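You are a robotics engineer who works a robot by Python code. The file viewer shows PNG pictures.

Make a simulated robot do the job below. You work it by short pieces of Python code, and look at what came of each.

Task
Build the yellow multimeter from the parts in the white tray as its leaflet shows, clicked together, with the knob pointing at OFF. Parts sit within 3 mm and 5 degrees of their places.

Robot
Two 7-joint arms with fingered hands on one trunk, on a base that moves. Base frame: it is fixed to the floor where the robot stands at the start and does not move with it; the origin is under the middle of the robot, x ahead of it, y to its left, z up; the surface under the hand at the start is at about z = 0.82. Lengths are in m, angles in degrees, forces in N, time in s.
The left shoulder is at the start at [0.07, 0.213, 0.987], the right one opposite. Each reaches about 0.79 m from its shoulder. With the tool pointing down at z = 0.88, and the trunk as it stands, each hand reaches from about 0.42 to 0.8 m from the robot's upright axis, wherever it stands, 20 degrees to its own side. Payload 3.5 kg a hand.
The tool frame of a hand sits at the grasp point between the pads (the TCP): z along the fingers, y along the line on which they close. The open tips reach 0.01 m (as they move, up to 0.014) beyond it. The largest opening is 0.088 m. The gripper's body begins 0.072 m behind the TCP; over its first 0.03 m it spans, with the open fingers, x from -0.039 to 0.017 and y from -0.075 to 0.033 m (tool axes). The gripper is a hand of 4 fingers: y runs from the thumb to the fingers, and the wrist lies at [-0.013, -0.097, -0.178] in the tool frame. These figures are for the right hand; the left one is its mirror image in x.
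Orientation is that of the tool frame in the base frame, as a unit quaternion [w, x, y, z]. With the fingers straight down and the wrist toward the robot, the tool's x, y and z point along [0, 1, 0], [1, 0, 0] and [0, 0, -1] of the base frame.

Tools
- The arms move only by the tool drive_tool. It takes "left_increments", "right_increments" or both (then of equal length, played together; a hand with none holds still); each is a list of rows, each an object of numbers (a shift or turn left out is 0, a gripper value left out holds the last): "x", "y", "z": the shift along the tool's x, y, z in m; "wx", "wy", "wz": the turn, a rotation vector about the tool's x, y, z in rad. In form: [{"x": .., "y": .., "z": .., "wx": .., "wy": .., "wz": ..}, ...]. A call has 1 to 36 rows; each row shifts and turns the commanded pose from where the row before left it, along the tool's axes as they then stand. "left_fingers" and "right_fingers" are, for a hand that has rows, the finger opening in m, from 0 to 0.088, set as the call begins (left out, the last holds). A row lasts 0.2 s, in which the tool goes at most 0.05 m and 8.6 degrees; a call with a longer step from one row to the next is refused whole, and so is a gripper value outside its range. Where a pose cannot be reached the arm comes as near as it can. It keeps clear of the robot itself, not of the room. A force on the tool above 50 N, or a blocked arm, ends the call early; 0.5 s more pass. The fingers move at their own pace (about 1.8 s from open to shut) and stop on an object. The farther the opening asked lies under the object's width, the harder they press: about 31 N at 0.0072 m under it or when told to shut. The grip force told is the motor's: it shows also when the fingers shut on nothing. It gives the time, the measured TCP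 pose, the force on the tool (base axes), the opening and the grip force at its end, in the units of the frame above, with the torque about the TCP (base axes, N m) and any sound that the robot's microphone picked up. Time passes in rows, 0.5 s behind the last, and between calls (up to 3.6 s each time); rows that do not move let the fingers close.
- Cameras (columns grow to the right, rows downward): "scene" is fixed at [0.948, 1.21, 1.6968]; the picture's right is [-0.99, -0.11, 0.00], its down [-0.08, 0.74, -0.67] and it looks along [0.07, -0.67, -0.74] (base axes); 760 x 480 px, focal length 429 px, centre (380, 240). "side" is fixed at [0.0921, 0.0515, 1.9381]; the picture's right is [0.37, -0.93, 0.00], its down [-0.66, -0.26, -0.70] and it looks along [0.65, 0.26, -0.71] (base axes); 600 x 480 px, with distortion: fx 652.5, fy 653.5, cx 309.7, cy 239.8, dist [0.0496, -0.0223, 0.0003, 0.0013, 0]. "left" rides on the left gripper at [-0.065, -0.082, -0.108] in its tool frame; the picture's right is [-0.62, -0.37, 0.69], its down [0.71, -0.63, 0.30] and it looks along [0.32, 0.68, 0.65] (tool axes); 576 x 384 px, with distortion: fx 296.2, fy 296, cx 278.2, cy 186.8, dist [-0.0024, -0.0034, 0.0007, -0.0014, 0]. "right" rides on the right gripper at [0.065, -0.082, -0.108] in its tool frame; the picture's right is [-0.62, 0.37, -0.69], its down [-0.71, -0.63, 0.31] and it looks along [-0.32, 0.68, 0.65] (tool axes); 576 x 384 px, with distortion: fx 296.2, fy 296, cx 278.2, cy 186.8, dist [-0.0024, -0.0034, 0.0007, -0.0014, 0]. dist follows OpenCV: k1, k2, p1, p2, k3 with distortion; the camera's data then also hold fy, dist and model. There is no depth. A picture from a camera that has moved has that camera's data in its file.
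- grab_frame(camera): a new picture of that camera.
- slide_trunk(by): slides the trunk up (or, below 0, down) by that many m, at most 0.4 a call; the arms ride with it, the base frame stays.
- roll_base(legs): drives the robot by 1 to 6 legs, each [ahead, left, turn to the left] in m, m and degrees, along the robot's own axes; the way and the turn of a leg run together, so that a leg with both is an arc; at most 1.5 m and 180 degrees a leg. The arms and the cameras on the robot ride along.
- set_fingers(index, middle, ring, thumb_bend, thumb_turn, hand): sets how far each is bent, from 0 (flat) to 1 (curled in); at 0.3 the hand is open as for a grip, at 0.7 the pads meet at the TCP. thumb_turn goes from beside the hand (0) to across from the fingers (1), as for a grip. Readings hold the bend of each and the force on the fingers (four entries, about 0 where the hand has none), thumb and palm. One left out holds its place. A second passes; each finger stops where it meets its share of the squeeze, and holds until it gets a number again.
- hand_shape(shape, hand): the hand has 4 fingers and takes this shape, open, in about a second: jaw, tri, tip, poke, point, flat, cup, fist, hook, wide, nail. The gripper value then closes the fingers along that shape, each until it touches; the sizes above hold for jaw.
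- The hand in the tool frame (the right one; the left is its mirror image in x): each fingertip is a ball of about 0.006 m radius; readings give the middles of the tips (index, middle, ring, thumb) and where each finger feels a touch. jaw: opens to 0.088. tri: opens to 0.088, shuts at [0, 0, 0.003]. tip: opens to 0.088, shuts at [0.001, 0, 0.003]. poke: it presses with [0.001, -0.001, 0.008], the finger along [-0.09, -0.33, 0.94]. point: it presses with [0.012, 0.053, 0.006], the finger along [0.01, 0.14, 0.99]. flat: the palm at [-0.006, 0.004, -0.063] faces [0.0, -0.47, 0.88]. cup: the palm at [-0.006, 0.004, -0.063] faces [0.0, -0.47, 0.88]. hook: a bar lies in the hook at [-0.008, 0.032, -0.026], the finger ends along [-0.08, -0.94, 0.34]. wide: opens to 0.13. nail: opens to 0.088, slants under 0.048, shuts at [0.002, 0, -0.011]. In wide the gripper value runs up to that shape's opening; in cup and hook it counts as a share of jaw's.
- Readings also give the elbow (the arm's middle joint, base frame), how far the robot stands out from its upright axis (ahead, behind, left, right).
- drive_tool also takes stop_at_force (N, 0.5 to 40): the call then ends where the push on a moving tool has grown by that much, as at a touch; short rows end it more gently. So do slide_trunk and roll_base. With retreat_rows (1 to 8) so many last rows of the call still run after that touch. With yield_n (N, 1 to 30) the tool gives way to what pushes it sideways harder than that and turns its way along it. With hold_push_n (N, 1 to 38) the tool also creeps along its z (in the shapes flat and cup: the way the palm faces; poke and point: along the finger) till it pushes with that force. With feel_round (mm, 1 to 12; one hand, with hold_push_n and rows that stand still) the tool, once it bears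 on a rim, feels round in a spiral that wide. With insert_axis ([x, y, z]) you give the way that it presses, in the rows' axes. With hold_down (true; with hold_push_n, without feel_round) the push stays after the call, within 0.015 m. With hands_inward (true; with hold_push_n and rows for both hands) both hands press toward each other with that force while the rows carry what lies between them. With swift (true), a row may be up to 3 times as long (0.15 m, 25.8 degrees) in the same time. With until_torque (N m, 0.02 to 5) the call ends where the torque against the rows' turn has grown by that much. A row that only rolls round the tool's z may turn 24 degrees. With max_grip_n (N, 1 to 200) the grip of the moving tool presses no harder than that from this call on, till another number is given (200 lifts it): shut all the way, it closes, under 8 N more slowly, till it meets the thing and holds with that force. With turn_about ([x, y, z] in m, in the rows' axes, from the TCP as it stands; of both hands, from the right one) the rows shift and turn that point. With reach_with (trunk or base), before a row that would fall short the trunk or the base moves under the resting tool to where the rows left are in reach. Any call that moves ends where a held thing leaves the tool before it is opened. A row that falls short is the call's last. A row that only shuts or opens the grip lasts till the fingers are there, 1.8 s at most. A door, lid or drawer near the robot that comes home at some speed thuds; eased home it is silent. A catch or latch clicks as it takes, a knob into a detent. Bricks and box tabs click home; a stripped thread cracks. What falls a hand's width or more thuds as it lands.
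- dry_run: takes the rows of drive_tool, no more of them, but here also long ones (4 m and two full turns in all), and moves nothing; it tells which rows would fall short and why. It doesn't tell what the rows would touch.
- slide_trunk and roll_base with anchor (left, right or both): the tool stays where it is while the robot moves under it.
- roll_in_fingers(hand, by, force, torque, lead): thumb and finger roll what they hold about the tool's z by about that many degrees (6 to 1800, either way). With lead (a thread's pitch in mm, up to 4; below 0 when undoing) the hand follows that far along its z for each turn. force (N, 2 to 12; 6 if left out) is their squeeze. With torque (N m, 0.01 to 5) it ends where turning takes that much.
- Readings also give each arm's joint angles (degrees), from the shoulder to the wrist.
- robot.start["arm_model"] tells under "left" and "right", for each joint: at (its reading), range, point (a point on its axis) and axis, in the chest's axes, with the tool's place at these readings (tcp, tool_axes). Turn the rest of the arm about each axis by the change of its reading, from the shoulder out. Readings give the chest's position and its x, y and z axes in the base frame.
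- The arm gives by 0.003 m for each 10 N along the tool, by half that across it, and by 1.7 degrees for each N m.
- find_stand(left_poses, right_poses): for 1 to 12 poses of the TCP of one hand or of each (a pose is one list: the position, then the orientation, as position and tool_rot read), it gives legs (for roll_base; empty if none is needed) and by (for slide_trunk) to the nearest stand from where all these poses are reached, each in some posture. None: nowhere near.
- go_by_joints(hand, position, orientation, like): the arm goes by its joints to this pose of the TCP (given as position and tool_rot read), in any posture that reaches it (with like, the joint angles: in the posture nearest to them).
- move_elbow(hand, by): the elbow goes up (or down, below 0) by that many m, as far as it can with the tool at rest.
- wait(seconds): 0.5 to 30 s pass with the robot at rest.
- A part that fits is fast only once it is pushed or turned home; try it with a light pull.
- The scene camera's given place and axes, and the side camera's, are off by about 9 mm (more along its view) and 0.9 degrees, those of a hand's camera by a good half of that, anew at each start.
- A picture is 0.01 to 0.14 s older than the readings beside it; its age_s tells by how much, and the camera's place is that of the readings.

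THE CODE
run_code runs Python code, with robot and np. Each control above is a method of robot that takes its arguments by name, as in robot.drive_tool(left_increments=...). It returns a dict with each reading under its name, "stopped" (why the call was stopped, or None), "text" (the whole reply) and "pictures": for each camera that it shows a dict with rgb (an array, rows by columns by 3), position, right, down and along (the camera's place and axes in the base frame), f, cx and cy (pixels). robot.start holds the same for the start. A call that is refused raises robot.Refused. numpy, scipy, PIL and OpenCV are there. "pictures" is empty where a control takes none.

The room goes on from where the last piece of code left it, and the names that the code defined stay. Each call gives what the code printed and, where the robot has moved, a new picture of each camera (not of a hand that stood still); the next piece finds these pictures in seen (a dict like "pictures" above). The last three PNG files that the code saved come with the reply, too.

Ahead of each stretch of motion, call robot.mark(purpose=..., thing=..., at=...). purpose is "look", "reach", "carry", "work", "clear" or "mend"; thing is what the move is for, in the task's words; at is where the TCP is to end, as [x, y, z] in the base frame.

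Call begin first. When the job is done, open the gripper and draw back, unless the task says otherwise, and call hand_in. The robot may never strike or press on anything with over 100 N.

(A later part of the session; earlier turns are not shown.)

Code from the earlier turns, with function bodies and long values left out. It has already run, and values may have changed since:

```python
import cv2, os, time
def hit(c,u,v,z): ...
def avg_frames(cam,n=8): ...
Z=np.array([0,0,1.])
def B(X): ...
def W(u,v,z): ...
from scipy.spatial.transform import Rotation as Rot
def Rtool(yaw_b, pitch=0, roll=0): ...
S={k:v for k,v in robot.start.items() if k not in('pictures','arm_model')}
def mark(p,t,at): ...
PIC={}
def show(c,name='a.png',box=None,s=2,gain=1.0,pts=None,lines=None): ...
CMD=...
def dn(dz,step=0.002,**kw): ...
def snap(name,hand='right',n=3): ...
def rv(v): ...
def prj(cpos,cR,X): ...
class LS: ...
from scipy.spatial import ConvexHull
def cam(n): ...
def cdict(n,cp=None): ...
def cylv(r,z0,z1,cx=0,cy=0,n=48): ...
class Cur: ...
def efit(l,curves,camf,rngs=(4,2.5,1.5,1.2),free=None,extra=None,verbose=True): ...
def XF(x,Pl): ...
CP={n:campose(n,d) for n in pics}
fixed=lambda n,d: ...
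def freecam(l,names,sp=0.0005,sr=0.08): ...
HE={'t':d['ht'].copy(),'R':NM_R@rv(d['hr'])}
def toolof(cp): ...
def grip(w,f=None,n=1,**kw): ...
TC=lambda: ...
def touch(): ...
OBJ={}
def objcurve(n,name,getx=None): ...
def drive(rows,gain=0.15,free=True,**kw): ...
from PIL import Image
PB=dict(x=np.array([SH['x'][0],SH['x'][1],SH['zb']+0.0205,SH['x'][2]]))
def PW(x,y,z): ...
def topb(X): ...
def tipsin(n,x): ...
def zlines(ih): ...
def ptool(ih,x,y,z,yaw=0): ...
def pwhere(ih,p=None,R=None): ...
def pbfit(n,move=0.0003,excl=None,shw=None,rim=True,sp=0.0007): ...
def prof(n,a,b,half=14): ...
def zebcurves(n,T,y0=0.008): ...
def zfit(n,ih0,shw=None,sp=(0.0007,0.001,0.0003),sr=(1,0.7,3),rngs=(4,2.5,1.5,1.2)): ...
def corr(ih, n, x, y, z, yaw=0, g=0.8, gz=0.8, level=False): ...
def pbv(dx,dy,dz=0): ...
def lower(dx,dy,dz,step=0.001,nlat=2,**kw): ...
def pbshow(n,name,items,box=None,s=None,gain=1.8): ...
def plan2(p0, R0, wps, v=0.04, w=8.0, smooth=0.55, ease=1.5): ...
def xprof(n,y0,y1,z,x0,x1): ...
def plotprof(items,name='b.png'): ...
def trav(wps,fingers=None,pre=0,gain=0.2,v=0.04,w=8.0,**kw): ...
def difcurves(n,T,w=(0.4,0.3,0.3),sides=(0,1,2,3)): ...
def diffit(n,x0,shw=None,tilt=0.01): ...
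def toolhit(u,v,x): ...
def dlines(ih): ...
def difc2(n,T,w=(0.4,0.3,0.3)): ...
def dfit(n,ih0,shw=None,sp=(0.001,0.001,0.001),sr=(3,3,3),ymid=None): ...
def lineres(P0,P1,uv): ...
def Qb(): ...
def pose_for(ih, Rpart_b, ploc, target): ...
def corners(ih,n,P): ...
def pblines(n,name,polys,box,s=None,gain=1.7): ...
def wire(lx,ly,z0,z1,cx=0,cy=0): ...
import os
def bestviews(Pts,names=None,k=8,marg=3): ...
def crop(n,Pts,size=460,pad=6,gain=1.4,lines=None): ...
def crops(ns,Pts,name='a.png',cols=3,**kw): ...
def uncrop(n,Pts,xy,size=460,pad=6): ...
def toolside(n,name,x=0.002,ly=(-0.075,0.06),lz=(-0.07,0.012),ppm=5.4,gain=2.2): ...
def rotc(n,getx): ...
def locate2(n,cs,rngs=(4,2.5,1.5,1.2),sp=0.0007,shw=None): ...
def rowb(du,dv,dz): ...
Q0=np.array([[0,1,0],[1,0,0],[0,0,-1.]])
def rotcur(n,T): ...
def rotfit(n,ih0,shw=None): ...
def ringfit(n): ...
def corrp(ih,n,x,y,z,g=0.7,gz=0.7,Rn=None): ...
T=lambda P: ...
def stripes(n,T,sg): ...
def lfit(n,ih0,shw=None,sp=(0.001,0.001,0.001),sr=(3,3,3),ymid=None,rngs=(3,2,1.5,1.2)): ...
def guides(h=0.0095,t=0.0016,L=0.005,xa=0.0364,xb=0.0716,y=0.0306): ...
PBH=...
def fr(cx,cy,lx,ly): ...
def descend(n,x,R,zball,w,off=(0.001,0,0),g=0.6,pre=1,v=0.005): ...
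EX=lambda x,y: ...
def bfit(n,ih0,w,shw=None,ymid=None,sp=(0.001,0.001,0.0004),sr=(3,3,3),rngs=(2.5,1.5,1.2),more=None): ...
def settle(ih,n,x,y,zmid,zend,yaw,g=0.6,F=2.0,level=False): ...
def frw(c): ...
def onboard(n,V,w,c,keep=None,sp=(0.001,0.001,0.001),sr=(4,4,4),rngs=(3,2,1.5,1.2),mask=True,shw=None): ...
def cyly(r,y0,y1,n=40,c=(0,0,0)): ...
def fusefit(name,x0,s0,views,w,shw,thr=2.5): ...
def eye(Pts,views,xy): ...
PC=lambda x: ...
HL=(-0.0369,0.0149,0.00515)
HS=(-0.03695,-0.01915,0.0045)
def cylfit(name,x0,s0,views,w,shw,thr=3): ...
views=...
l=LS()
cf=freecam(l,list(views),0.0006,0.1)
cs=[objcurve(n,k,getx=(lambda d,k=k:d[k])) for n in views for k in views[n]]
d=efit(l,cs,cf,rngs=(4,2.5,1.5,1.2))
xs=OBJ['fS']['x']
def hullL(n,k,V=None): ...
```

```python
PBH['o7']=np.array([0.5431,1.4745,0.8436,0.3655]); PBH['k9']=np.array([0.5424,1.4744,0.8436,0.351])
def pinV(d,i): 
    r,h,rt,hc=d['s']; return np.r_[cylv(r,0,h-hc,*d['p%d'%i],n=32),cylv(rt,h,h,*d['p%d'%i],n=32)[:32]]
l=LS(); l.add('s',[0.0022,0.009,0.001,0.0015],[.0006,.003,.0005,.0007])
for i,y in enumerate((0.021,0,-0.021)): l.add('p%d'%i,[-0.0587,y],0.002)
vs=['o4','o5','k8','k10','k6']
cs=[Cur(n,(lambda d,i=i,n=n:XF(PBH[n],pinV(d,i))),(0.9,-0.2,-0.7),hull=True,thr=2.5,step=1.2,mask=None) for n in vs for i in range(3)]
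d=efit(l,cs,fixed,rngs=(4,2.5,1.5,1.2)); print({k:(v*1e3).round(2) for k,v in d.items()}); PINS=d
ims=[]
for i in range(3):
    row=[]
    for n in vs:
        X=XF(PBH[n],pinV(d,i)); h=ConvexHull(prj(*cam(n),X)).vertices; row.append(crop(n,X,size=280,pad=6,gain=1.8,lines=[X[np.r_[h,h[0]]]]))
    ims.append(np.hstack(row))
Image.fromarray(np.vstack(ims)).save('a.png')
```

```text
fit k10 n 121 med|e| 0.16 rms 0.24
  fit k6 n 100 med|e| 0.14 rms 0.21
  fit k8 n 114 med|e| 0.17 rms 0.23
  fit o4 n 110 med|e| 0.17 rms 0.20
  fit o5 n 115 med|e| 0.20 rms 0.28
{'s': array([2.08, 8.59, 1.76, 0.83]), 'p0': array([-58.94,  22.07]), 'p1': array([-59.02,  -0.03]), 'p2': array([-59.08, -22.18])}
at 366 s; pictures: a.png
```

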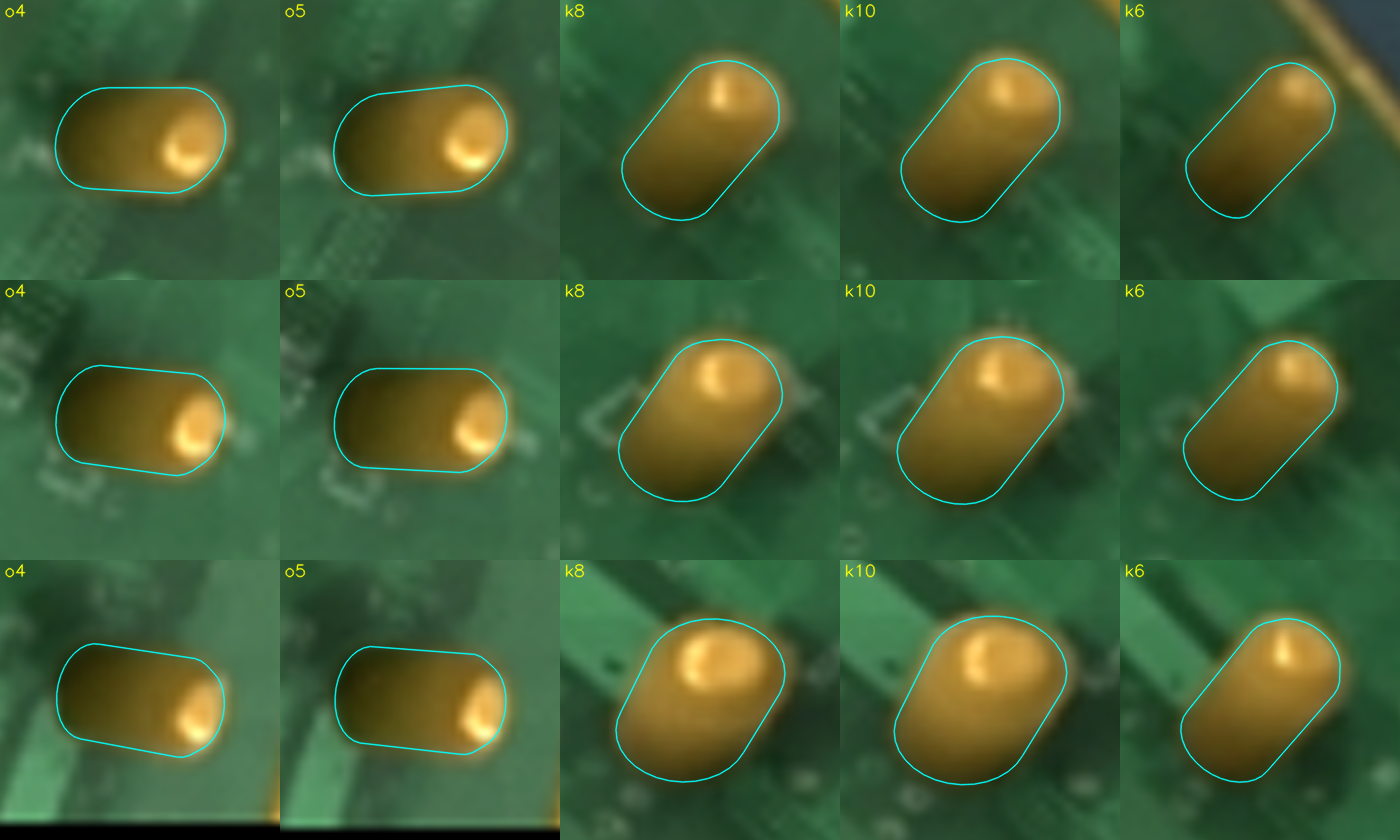

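```python
ihf=(np.array([0.0017,-0.0017,-0.0058]),Q0@Rot.from_euler('y',0,degrees=True).as_matrix())
yb=np.degrees(PB['x'][3]); Rh=Rtool(yb,9); hov=PW(HS[0],HS[1],0.0115)-Rh@ihf[0]
wps=[(CMD['p']+Z*0.018,CMD['R'],0.012),(W(0.525,1.16,0.863),Rtool(6,5),0.035),(W(0.517,1.40,0.868),Rh),(hov+Z*0.009,Rh,0.02),(hov,Rh,0.006)]
rows=plan2(CMD['p'],CMD['R'],wps,v=0.04)[0]; print(len(rows), robot.dry_run(right_increments=rows+[dict(z=0.004)]*2)['text'])
trav(wps,v=0.04)
snap('f5'); print(touch(),S['right_fingertips'],S['right_finger forces']); pbfit('f5',excl=EX); PBH['f5']=PB['x'].copy()
def holder(c,L,g,h):
    o=[]
    for sy in (1,-1):
        for sx in (1,-1): o+=wire(0.0009,0.0052,0,h,c[0]+sx*(g/2+0.00045),c[1]+sy*(L/2+0.0005-0.0026))
        o+=wire(g-0.001,0.0009,0,h,c[0],c[1]+sy*(L/2+0.0008+0.00045))
    return o
HSW=holder(HS,0.02,0.0071,0.0053); HLW=holder(HL,0.032,0.0083,0.006)
def fline(ih,r,y0,y1):
    uv=prj(HE['t'],HE['R'],cyly(r,y0,y1)@ih[1].T+ih[0]); h=ConvexHull(uv).vertices; return uv[np.r_[h,h[0]]]
show(PIC['f5'],'a.png',(235,190,315,270),13,2.0,lines=[fline(ihf,0.0026,0.005,0.01)])
show(PIC['f5'],'b.png',(235,190,315,270),13,2.0,lines=[prj(*cam('f5'),XF(PB['x'],w)) for w in HSW])
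```

```text
15 every row is in reach
right fingertips at the last pose, as now bent (base frame): [[1.189, 0.975, 0.851], [1.185, 0.966, 0.888], [1.182, 0.952, 0.895], [1.177, 0.977, 0.854]]
t 369.6 stop None | right B [0.5155 1.4441 0.8505] yaw 20.0 F [0.7, -0.1, 1.0] w 0.001 gf 3.9
    right joints allow a turn about the tool's z of: [20.0, -140.0]
   cmd [0.5155 1.4423 0.8491] meas-cmd mm [-0.   1.7  1.4] deg [-0.24  0.02 -0.08] chest z 1.2535
['right_touch: [[0.0003, 0.0019, -0.0065], -, -, [0.0, -0.0023, -0.0068]]'] [[0.0034, 0.0059, -0.0094], [-0.0073, -0.0029, -0.0463], [-0.0204, -0.0051, -0.0525], [0.002, -0.0069, -0.0115]] [3.6, 0.0, 0.0, 0.0, 3.0, 0.1]
   board [0.5424 1.4744 0.8436 0.3523] moved [ 0.13  0.1  -0.    0.08] n 59 med 0.20 cam [-0.62 -0.4   0.88] sd [0.28 0.29 0.14]
at 370 s; pictures: scene, right, side, a.png, b.png
```

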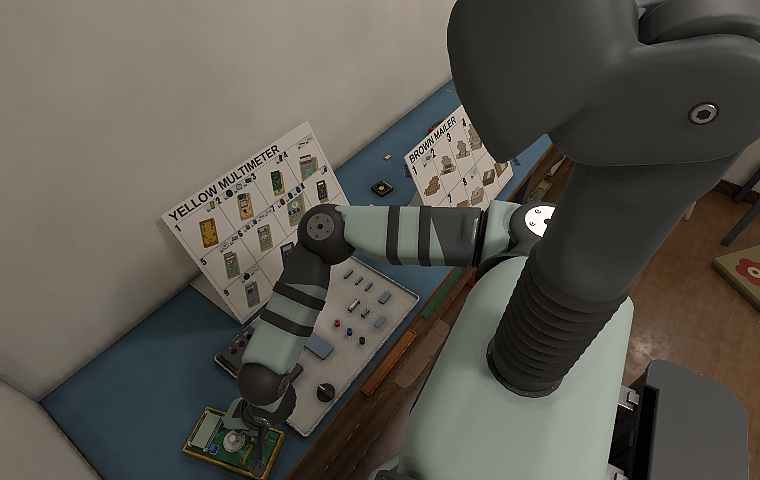

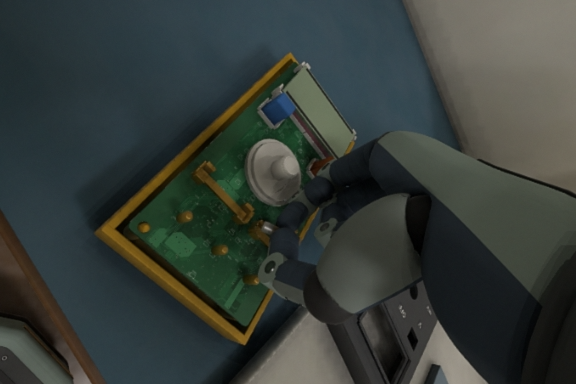

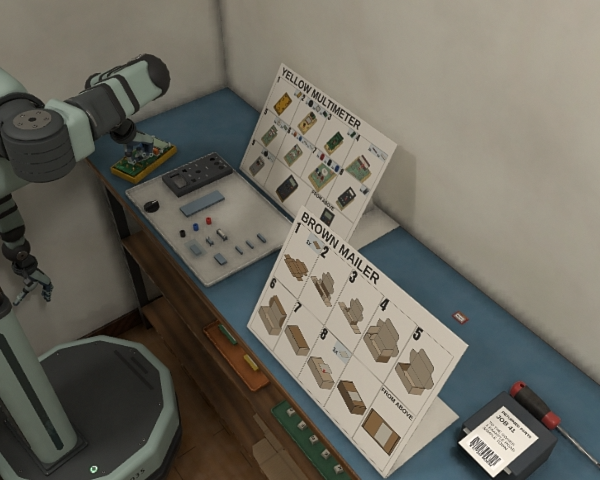

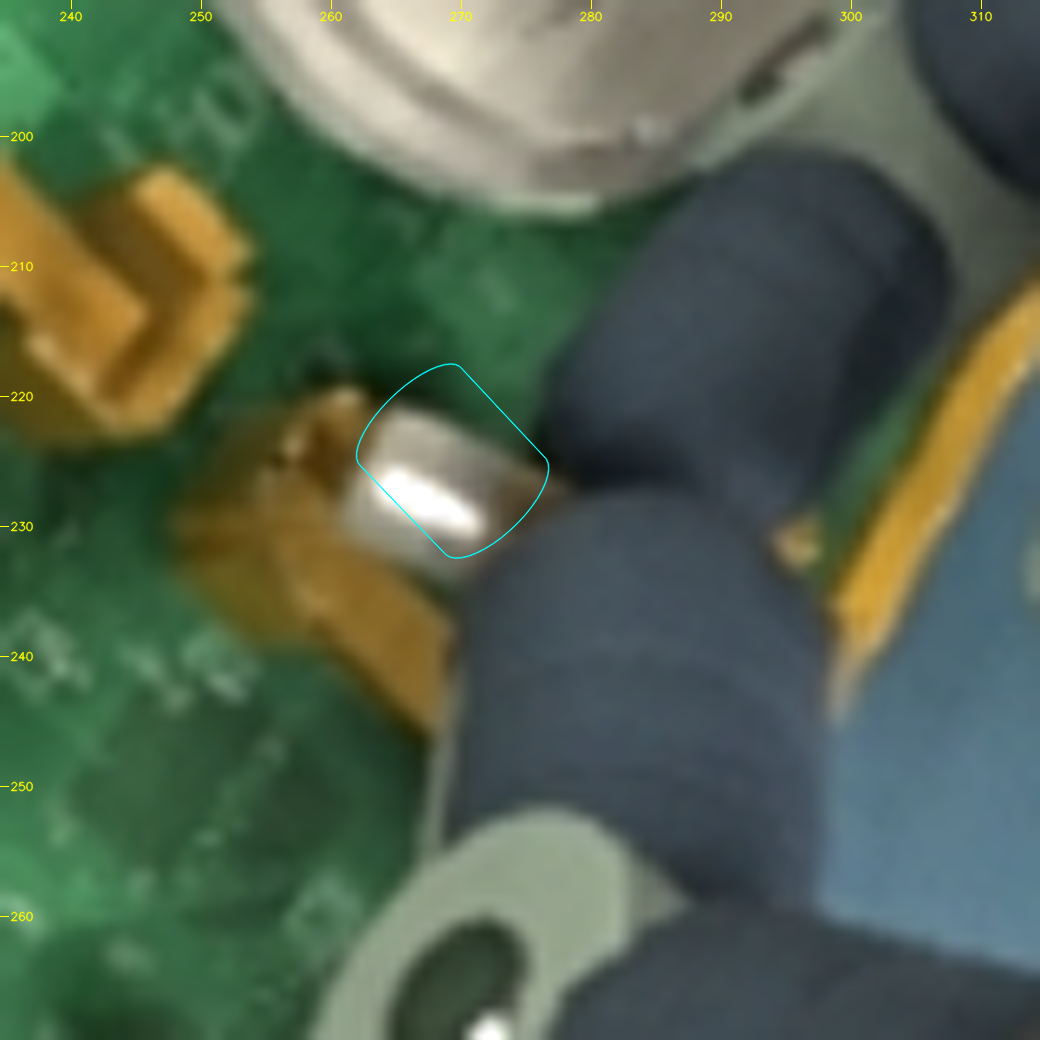

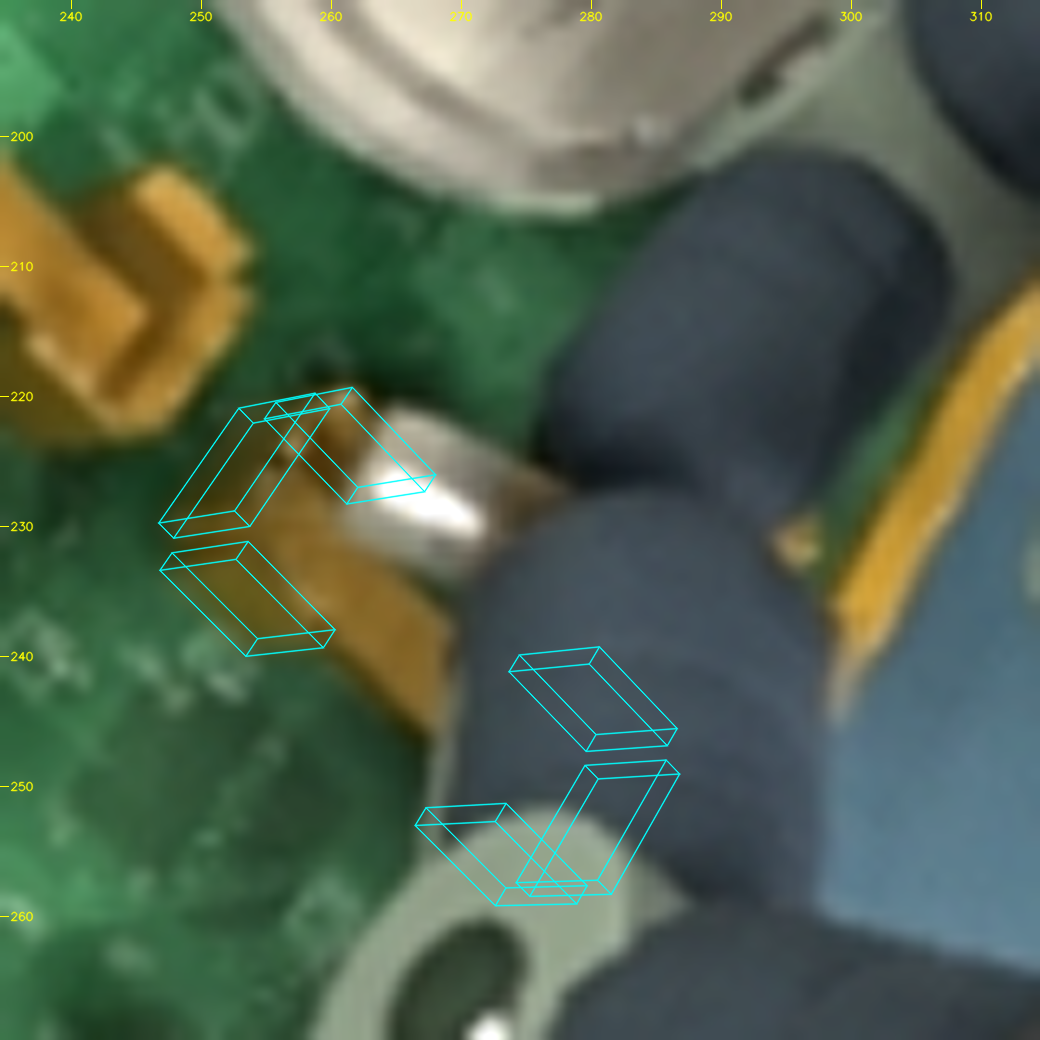

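```python
PIC['f5']['rgb']=avg_frames('right',8)['rgb'] if isinstance(avg_frames('right',1),dict) else PIC['f5']['rgb']
print(prj(*cam('f5'),XF(PB['x'],[[-0.020,-0.030,0.002]])), topb(hit(cdict('f5'),296,232,0.8456))*1e3, topb(hit(cdict('k4'),183,194,0.8456))*1e3)
def dirR(yaw,tilt): return Q0@Rot.from_euler('zx',[0,tilt],degrees=True).as_matrix() if False else Q0@Rot.from_euler('z',yaw,degrees=True).as_matrix()@Rot.from_euler('x',tilt,degrees=True).as_matrix()
ims=[]
for yaw,tilt in [(0,-25),(10,-15),(20,0),(15,-8),(20,-8),(25,5)]:
    ih=(np.array([0.0017,-0.0004,-0.0063]),dirR(yaw,tilt))
    show(PIC['f5'],'_t.png',(252,212,302,245),10,1.8,lines=[fline(ih,0.0026,0.005,0.01),(fline(ih,0.0026,-0.01,0.005),(255,0,255))]); im=np.array(Image.open('_t.png')); cv2.putText(im,'%d %d'%(yaw,tilt),(380,50),0,0.7,(255,255,255),2); ims.append(im)
os.remove('_t.png'); Image.fromarray(np.vstack([np.hstack(ims[:3]),np.hstack(ims[3:])])).save('a.png')
show(PIC['f5'],'b.png',(252,212,302,245),24,1.6)
```

```text
[[293.1111 228.9247]] [-19.9732 -32.7015   2.0205] [-20.2748 -32.4057   2.0205]
at 370 s; pictures: a.png, b.png
```

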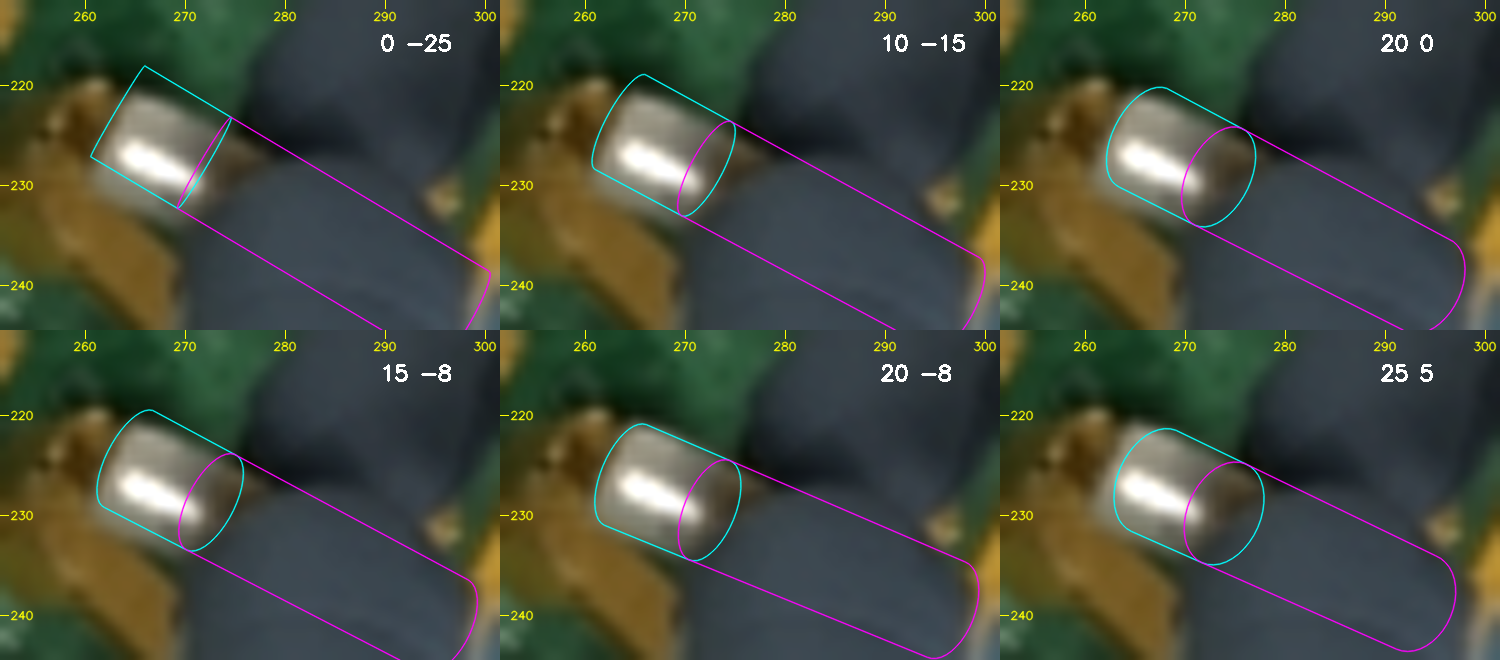

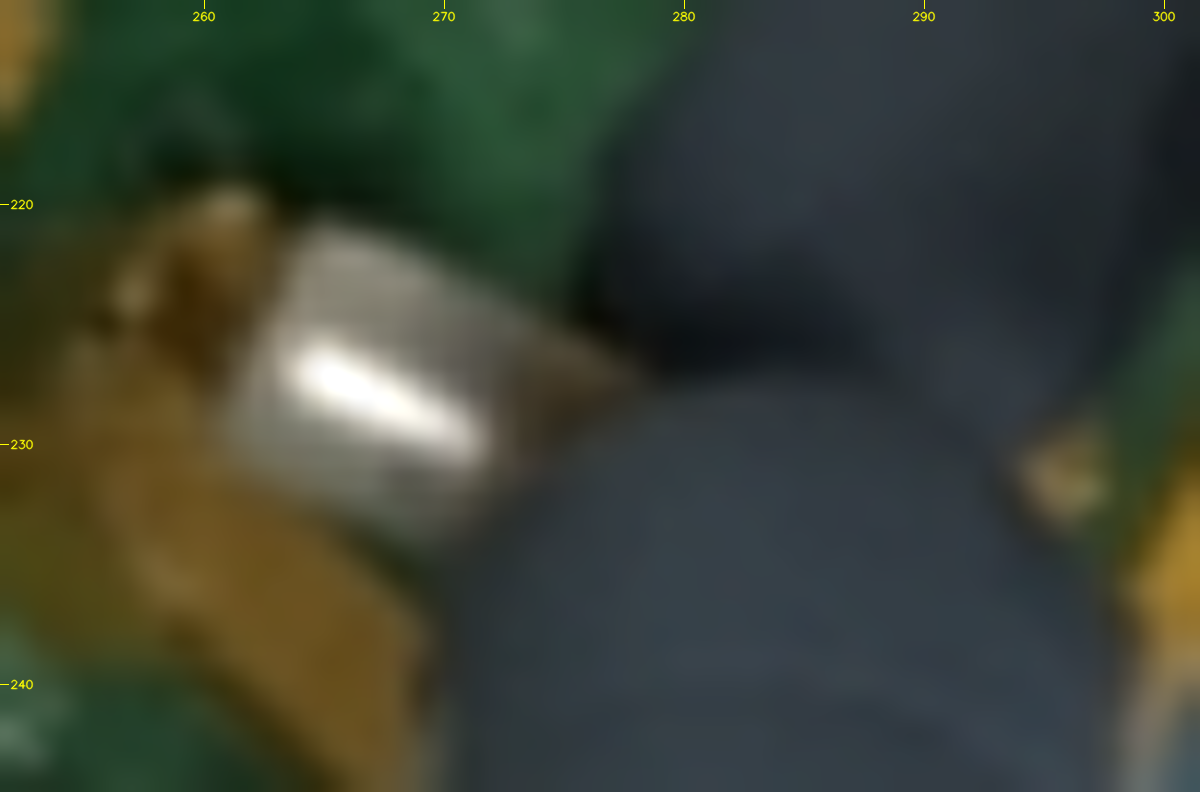

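```python
ims=[]
for k,(yaw,tilt,c) in enumerate([(None,None,None),(4,-26,[0.0012,-0.0012,-0.0063]),(21,0,[0.0025,-0.0006,-0.0058])]):
    L=None
    if yaw is not None:
        ih=(np.array(c),dirR(yaw,tilt)); L=[fline(ih,0.0026,0.005,0.01),(fline(ih,0.0026,-0.01,0.005),(255,0,255))]
    show(PIC['f5'],'_t.png',(255,215,310,258),13,1.9,lines=L); ims.append(np.array(Image.open('_t.png')))
show(PIC['f4'],'_t.png',(255,215,310,258),13,2.3); ims.append(np.array(Image.open('_t.png')))
os.remove('_t.png'); Image.fromarray(np.vstack([np.hstack(ims[:2]),np.hstack(ims[2:])])).save('a.png')
```

```text
at 370 s; pictures: a.png
```

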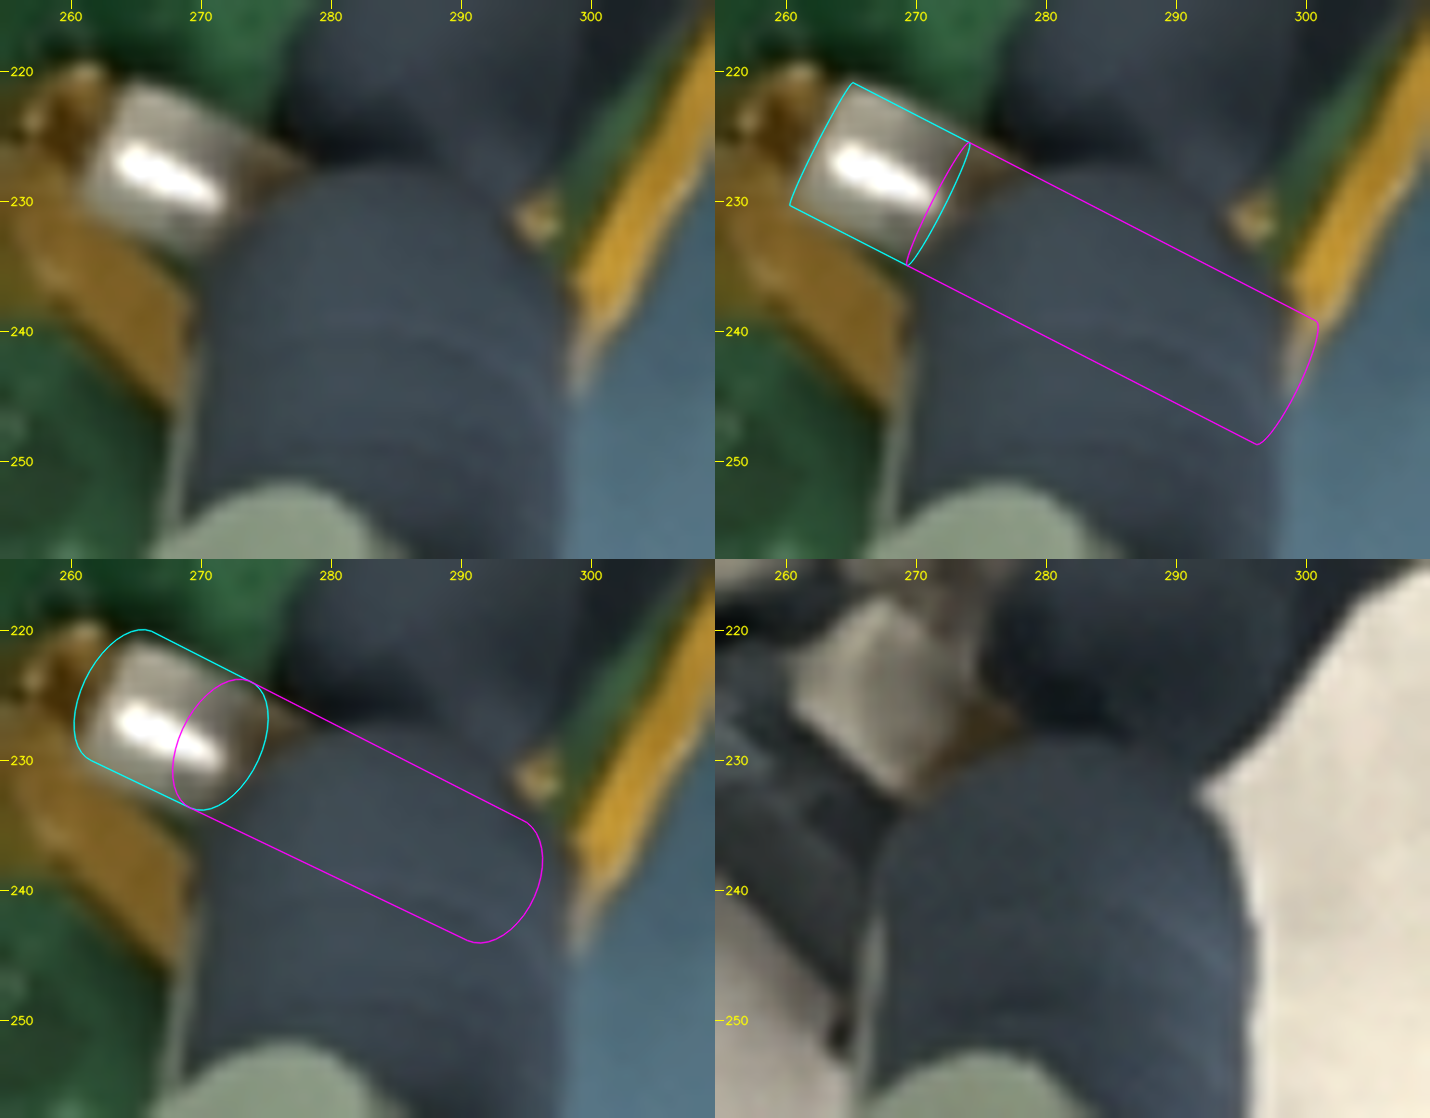

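```python
ihf2=(np.array([0.0010,-0.0012,-0.0064]),dirR(4,-26))
def fwhere(ih,n,L=0.01):
    p,R=toolof(CP[n]); c=topb(p+R@ih[0]); a=Qb().T@R@ih[1][:,1]
    print('   fuse centre',(c*1e3).round(2),'yaw %.1f tilt %.1f'%(np.degrees(np.arctan2(-a[0],a[1])),np.degrees(np.arcsin(a[2]))),'ends',((c+a*L)*1e3).round(1),((c-a*L)*1e3).round(1)); return c,a
def fcorr(ih,n,tgt,tilt=0,g=0.6,gz=0.7):
    p,R=toolof(CP[n]); e=p-CMD['p']; a=R@ih[1][:,1]; b=Qb()@[0,np.cos(np.radians(tilt)),np.sin(np.radians(tilt))]
    ax=np.cross(a,b); Rt=rv(ax/np.linalg.norm(ax)*np.arccos(np.clip(a@b,-1,1)))@R; print('   seen-cmd',(B(e)*1e3).round(1))
    return PW(*tgt)-Rt@ih[0]-e*[g,g,gz],Rt@R.T@CMD['R']
fwhere(ihf2,'f5')
pc,Rc=fcorr(ihf2,'f5',(HS[0],HS[1],0.0098),tilt=-1,g=0.4)
print((Qb().T@Rc).round(2))
trav([(pc,Rc)],v=0.003,w=5.0,free=False)
snap('f6'); print(touch(),S['right_fingertips'],S['right_finger forces']); pbfit('f6',excl=EX); PBH['f6']=PB['x'].copy(); fwhere(ihf2,'f6')
def fshow(n,ih,r,y0,y1,HW_,name='a.png',box=(245,208,310,262)):
    show(PIC[n],'_t.png',box,11,1.9,lines=[fline(ih,r,y0,y1),(fline(ih,r,-y1,y0),(255,0,255))]); a=np.array(Image.open('_t.png'))
    show(PIC[n],'_t.png',box,11,1.9); b=np.array(Image.open('_t.png'))
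    show(PIC[n],'_t.png',box,11,1.9,lines=[prj(*cam(n),XF(PB['x'],w)) for w in HW_]); c=np.array(Image.open('_t.png')); os.remove('_t.png')
    Image.fromarray(np.vstack([np.hstack([a,b]),np.hstack([c,c*0])])).save(name)
fshow('f6',ihf2,0.0026,0.005,0.01,HSW)
```

```text
fuse centre [-35.87 -18.06  14.3 ] yaw 8.2 tilt -25.3 ends [-37.2  -9.1  10. ] [-34.6 -27.   18.6]
   seen-cmd [0.  1.5 2. ]
[[ 0.13  0.98 -0.13]
 [ 0.9  -0.06  0.43]
 [ 0.41 -0.17 -0.9 ]]
t 371.3 stop None | right B [0.514  1.4444 0.8469] yaw 14.1 F [-0.2, 0.5, -0.1] w 0.001 gf 4.1
    right joints allow a turn about the tool's z of: [70.0, -160.0]
   cmd [0.514  1.4448 0.8456] meas-cmd mm [ 0.  -0.4  1.3] deg [ 0.18 -0.15 -0.23] chest z 1.2531
['right_touch: [[0.0007, 0.0008, -0.0067], -, -, [-0.0007, -0.0046, -0.0062]]'] [[0.0034, 0.0049, -0.0095], [-0.0073, -0.0029, -0.0463], [-0.0204, -0.0051, -0.0525], [0.0018, -0.008, -0.0124]] [2.6, 0.1, 0.0, 0.0, 2.6, 0.1]
   board [0.5425 1.4745 0.8436 0.3534] moved [ 0.06  0.04 -0.    0.06] n 60 med 0.23 cam [-0.27 -0.01  1.03] sd [0.28 0.28 0.17]
   fuse centre [-36.89 -20.09  10.6 ] yaw -0.2 tilt -0.8 ends [-36.9 -10.1  10.5] [-36.9 -30.1  10.7]
at 371 s; pictures: scene, right, side, a.png
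```

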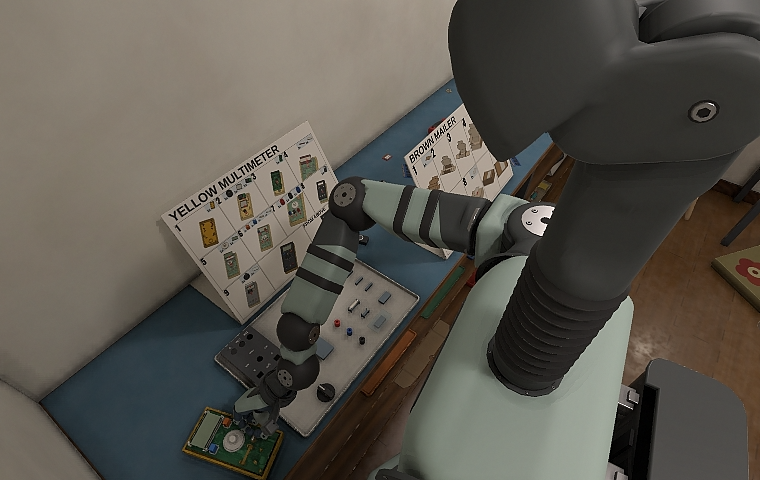

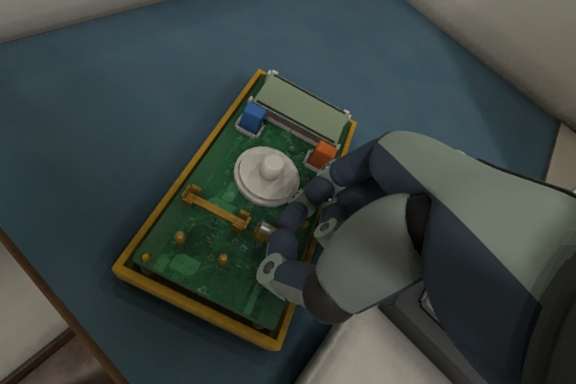

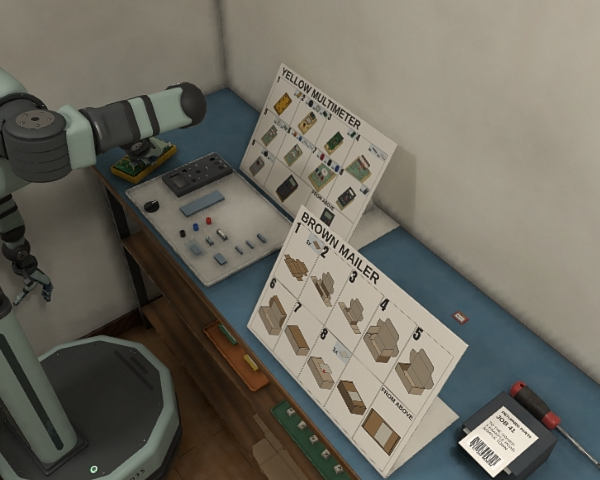

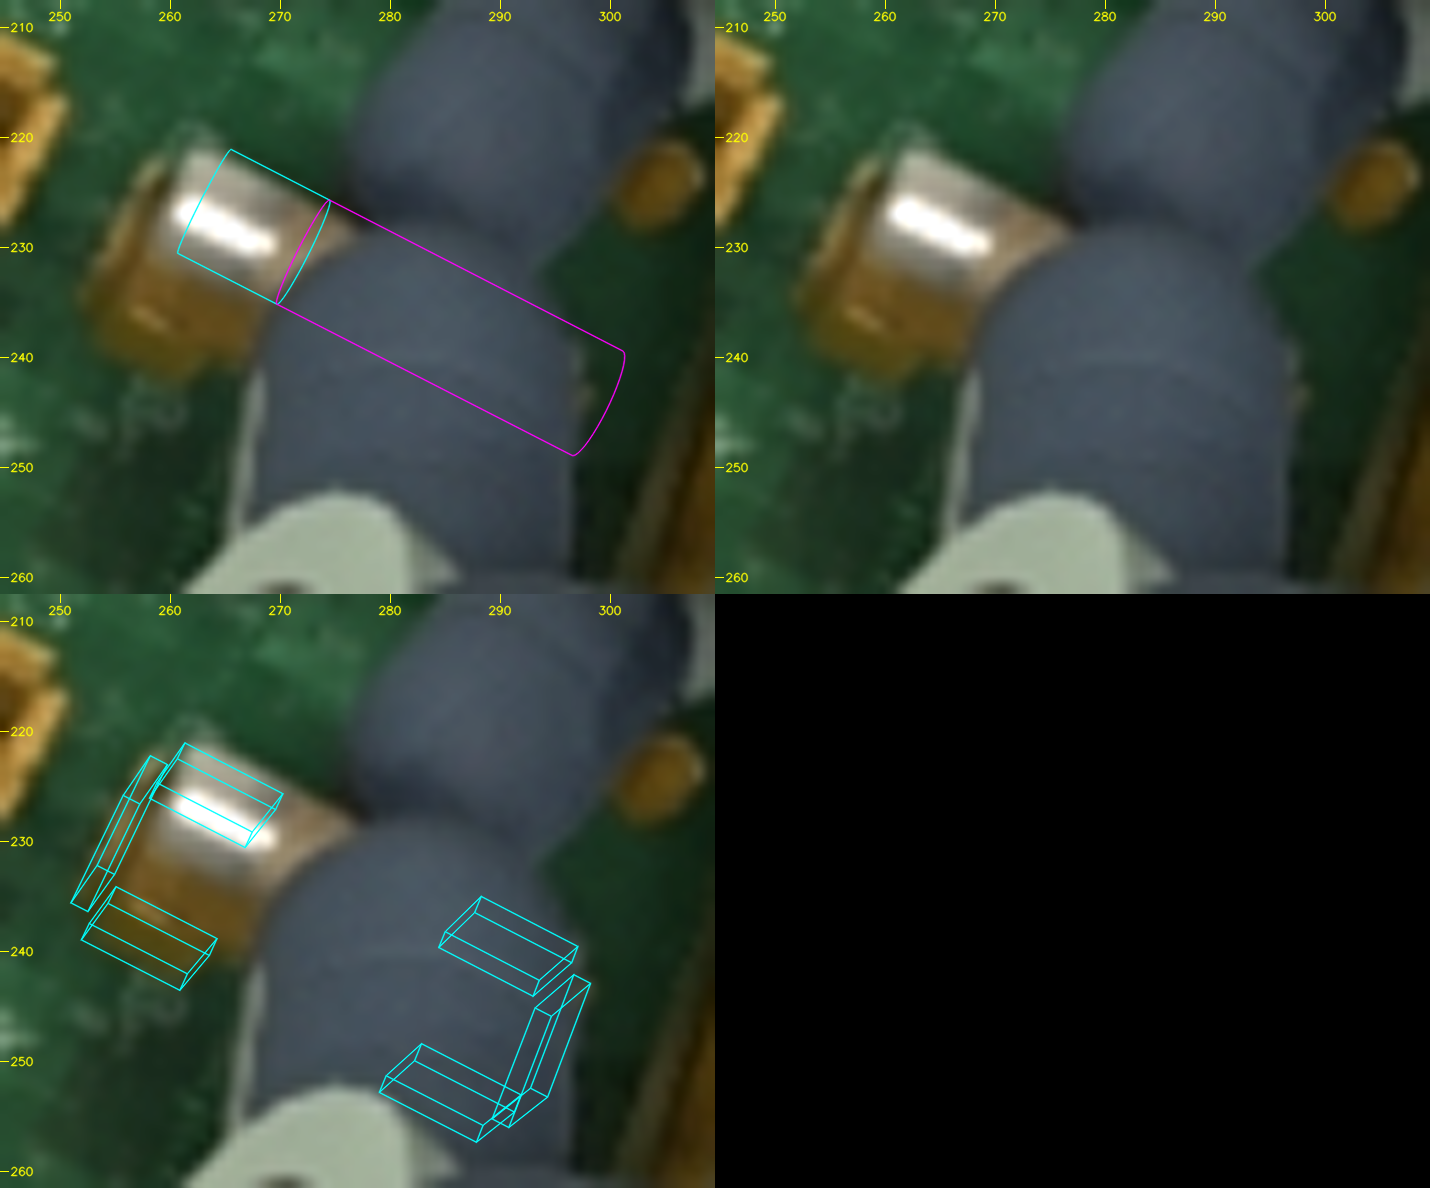

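```python
lower(0.0005,-0.0005,0.008,step=0.001,nlat=2,stop_at_force=3.0)
snap('f7'); print(touch(),S['right_fingertips'],S['right_finger forces']); pbfit('f7',excl=EX); PBH['f7']=PB['x'].copy()
ihf3=(ihf2[0]+ihf2[1]@[-0.0006,0.0012,0],ihf2[1]); fwhere(ihf3,'f7')
fshow('f7',ihf3,0.0026,0.005,0.01,HSW+[cyly(0.0026,y,y,c=HS)[[*range(40),0]] for y in (0.01,0.005)])
```

```text
t 372.8 stop stopped in row 5 (right hand): the force on the tool changed by as much as was asked; the commanded pose now lies on the row's line, as far along as the tool got | right B [0.5142 1.4452 0.8445] yaw 14.1 F [-1.0, -0.6, -0.3] w 0.001 gf 4.2
    right joints allow a turn about the tool's z of: [70.0, -150.0] | stopped in row 5 (right hand): the force on the tool changed by as much as was asked; the commanded pose now lies on the row's line, as far along as the tool got
   cmd [0.5146 1.4445 0.8445] meas-cmd mm [-0.4  0.7  0. ] deg [ 0.15 -0.18 -0.21] chest z 1.2531
['right_touch: [[0.0014, 0.0013, -0.0058], -, -, [0.0015, -0.0042, -0.0061]]'] [[0.0034, 0.0049, -0.0095], [-0.0073, -0.0029, -0.0463], [-0.0204, -0.0051, -0.0525], [0.0018, -0.008, -0.0124]] [2.9, 0.0, 0.0, 0.0, 2.7, 0.0]
   board [0.5426 1.4745 0.8436 0.3538] moved [ 0.15  0.07 -0.    0.02] n 56 med 0.23 cam [-0.74 -0.19  0.53] sd [0.28 0.28 0.17]
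   fuse centre [-37.41 -18.63   8.07] yaw -0.2 tilt -0.8 ends [-37.4  -8.6   7.9] [-37.4 -28.6   8.2]
at 373 s; pictures: scene, side, a.png
```

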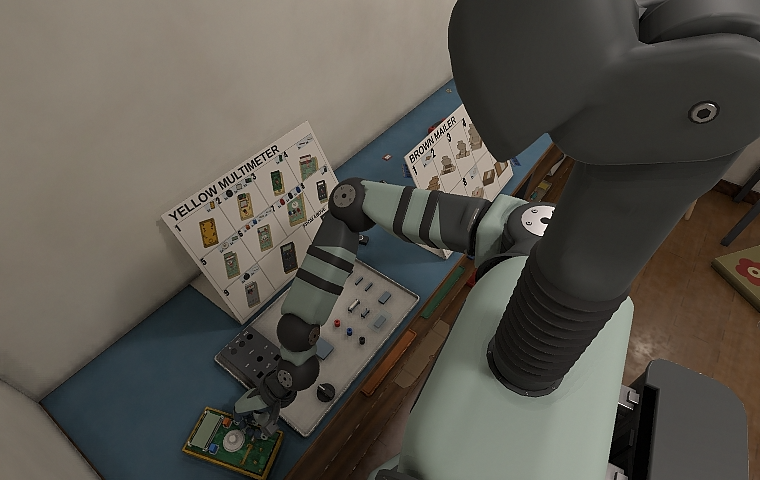

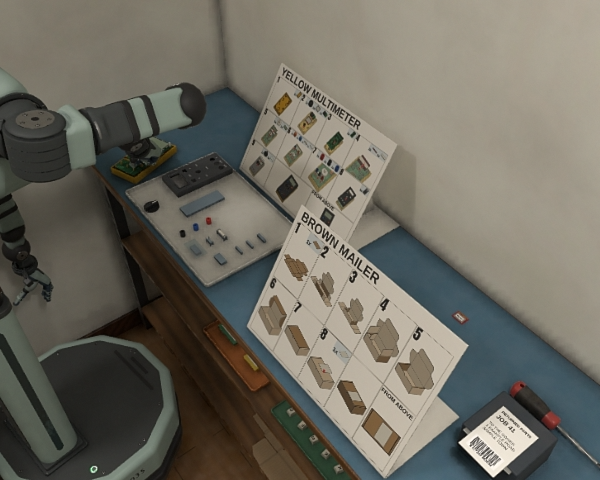

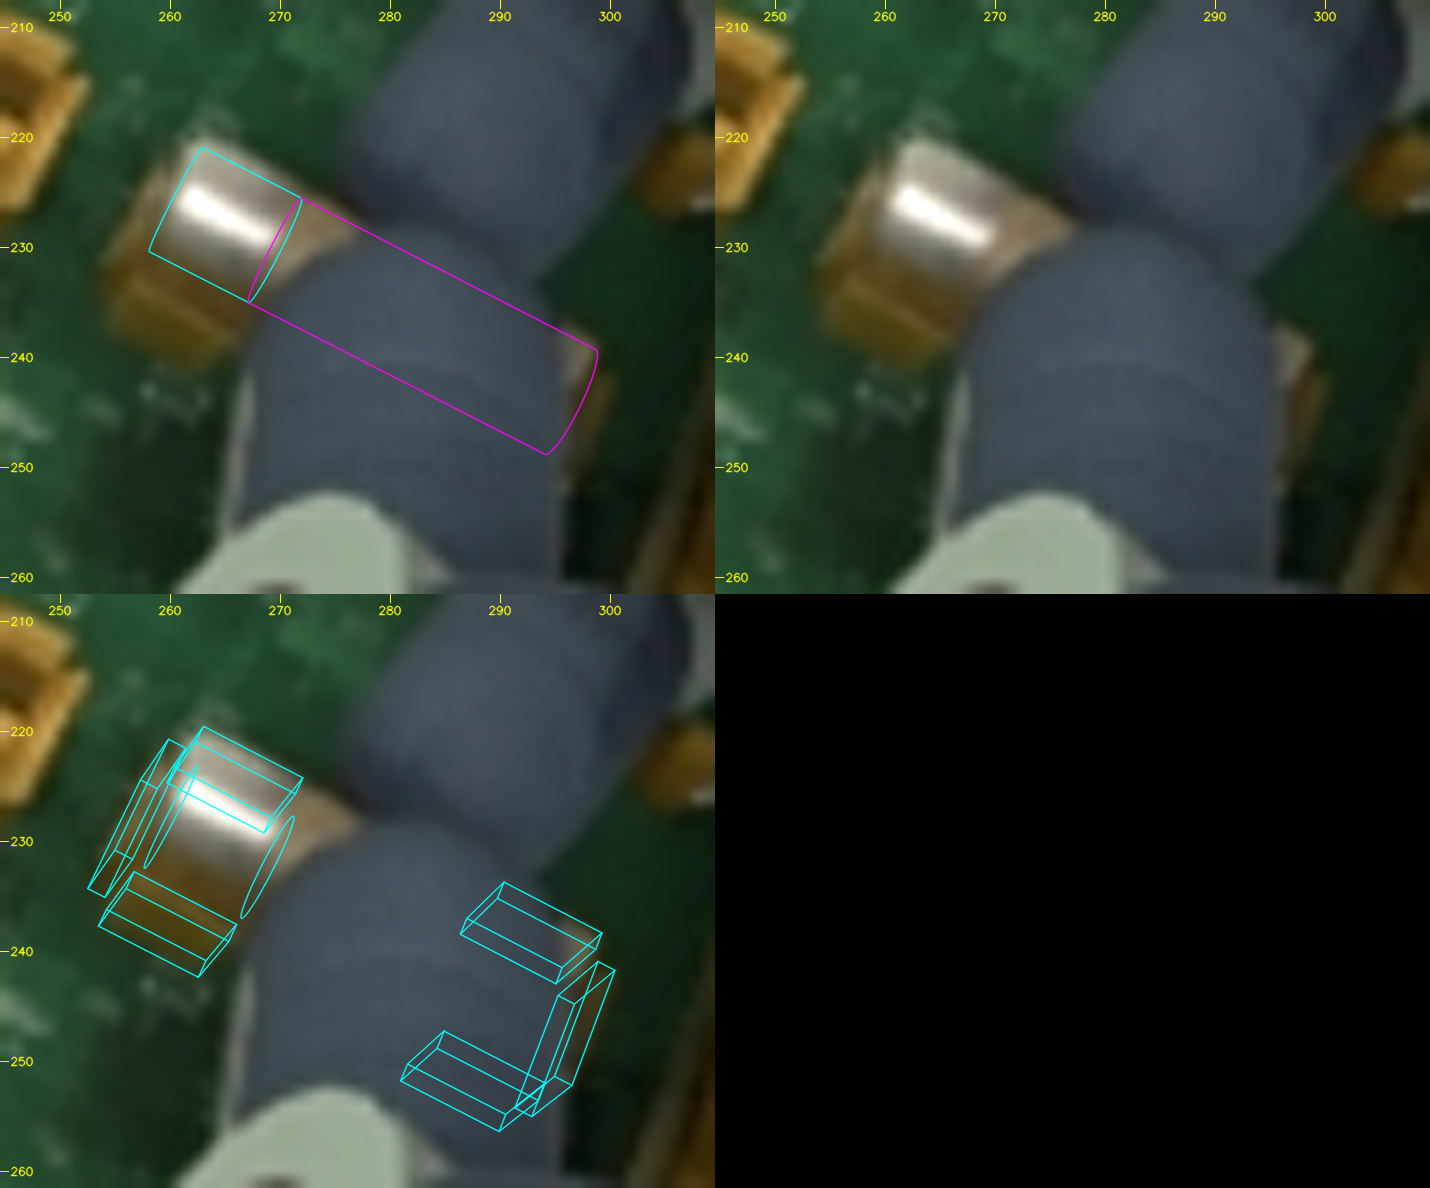

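```python
mark('work','short fuse',CMD['p']-Z*0.0035)
lower(0.0002,-0.0004,0.007,step=0.001,nlat=1,stop_at_force=7.0)
snap('f8'); print(touch(),S['right_fingertips'],S['right_finger forces']); pbfit('f8',excl=EX); PBH['f8']=PB['x'].copy()
fwhere(ihf3,'f8')
fshow('f8',ihf3,0.0026,0.005,0.01,HSW+[cyly(0.0026,y,y,c=HS)[[*range(40),0]] for y in (0.01,0.005)])
```

```text
t 375.1 stop stopped in row 7 (right hand): the force on the tool changed by as much as was asked; the commanded pose now lies on the row's line, as far along as the tool got | right B [0.5143 1.4441 0.842 ] yaw 14.2 F [-1.0, 0.4, 2.1] w 0.0013 gf 4.2
    right joints allow a turn about the tool's z of: [70.0, -150.0] | stopped in row 7 (right hand): the force on the tool changed by as much as was asked; the commanded pose now lies on the row's line, as far along as the tool got
   cmd [0.5149 1.4442 0.8415] meas-cmd mm [-0.6 -0.1  0.5] deg [ 0.14 -0.28 -0.15] chest z 1.2531
['right_touch: [[0.002, 0.0003, -0.008], -, -, [0.0034, -0.0055, -0.0085]]'] [[0.0026, 0.0032, -0.0113], [-0.0073, -0.0029, -0.0463], [-0.0204, -0.0051, -0.0525], [0.0022, -0.009, -0.0118]] [2.8, 0.0, 0.0, 0.0, 4.3, 0.0]
   board [0.5427 1.4746 0.8436 0.3536] moved [ 0.04  0.09 -0.   -0.01] n 53 med 0.16 cam [-0.18 -0.36  0.12] sd [0.28 0.28 0.17]
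   fuse centre [-37.07 -19.21   4.63] yaw -0.2 tilt -0.8 ends [-37.   -9.2   4.5] [-37.1 -29.2   4.8]
at 375 s; pictures: scene, right, side, a.png
```

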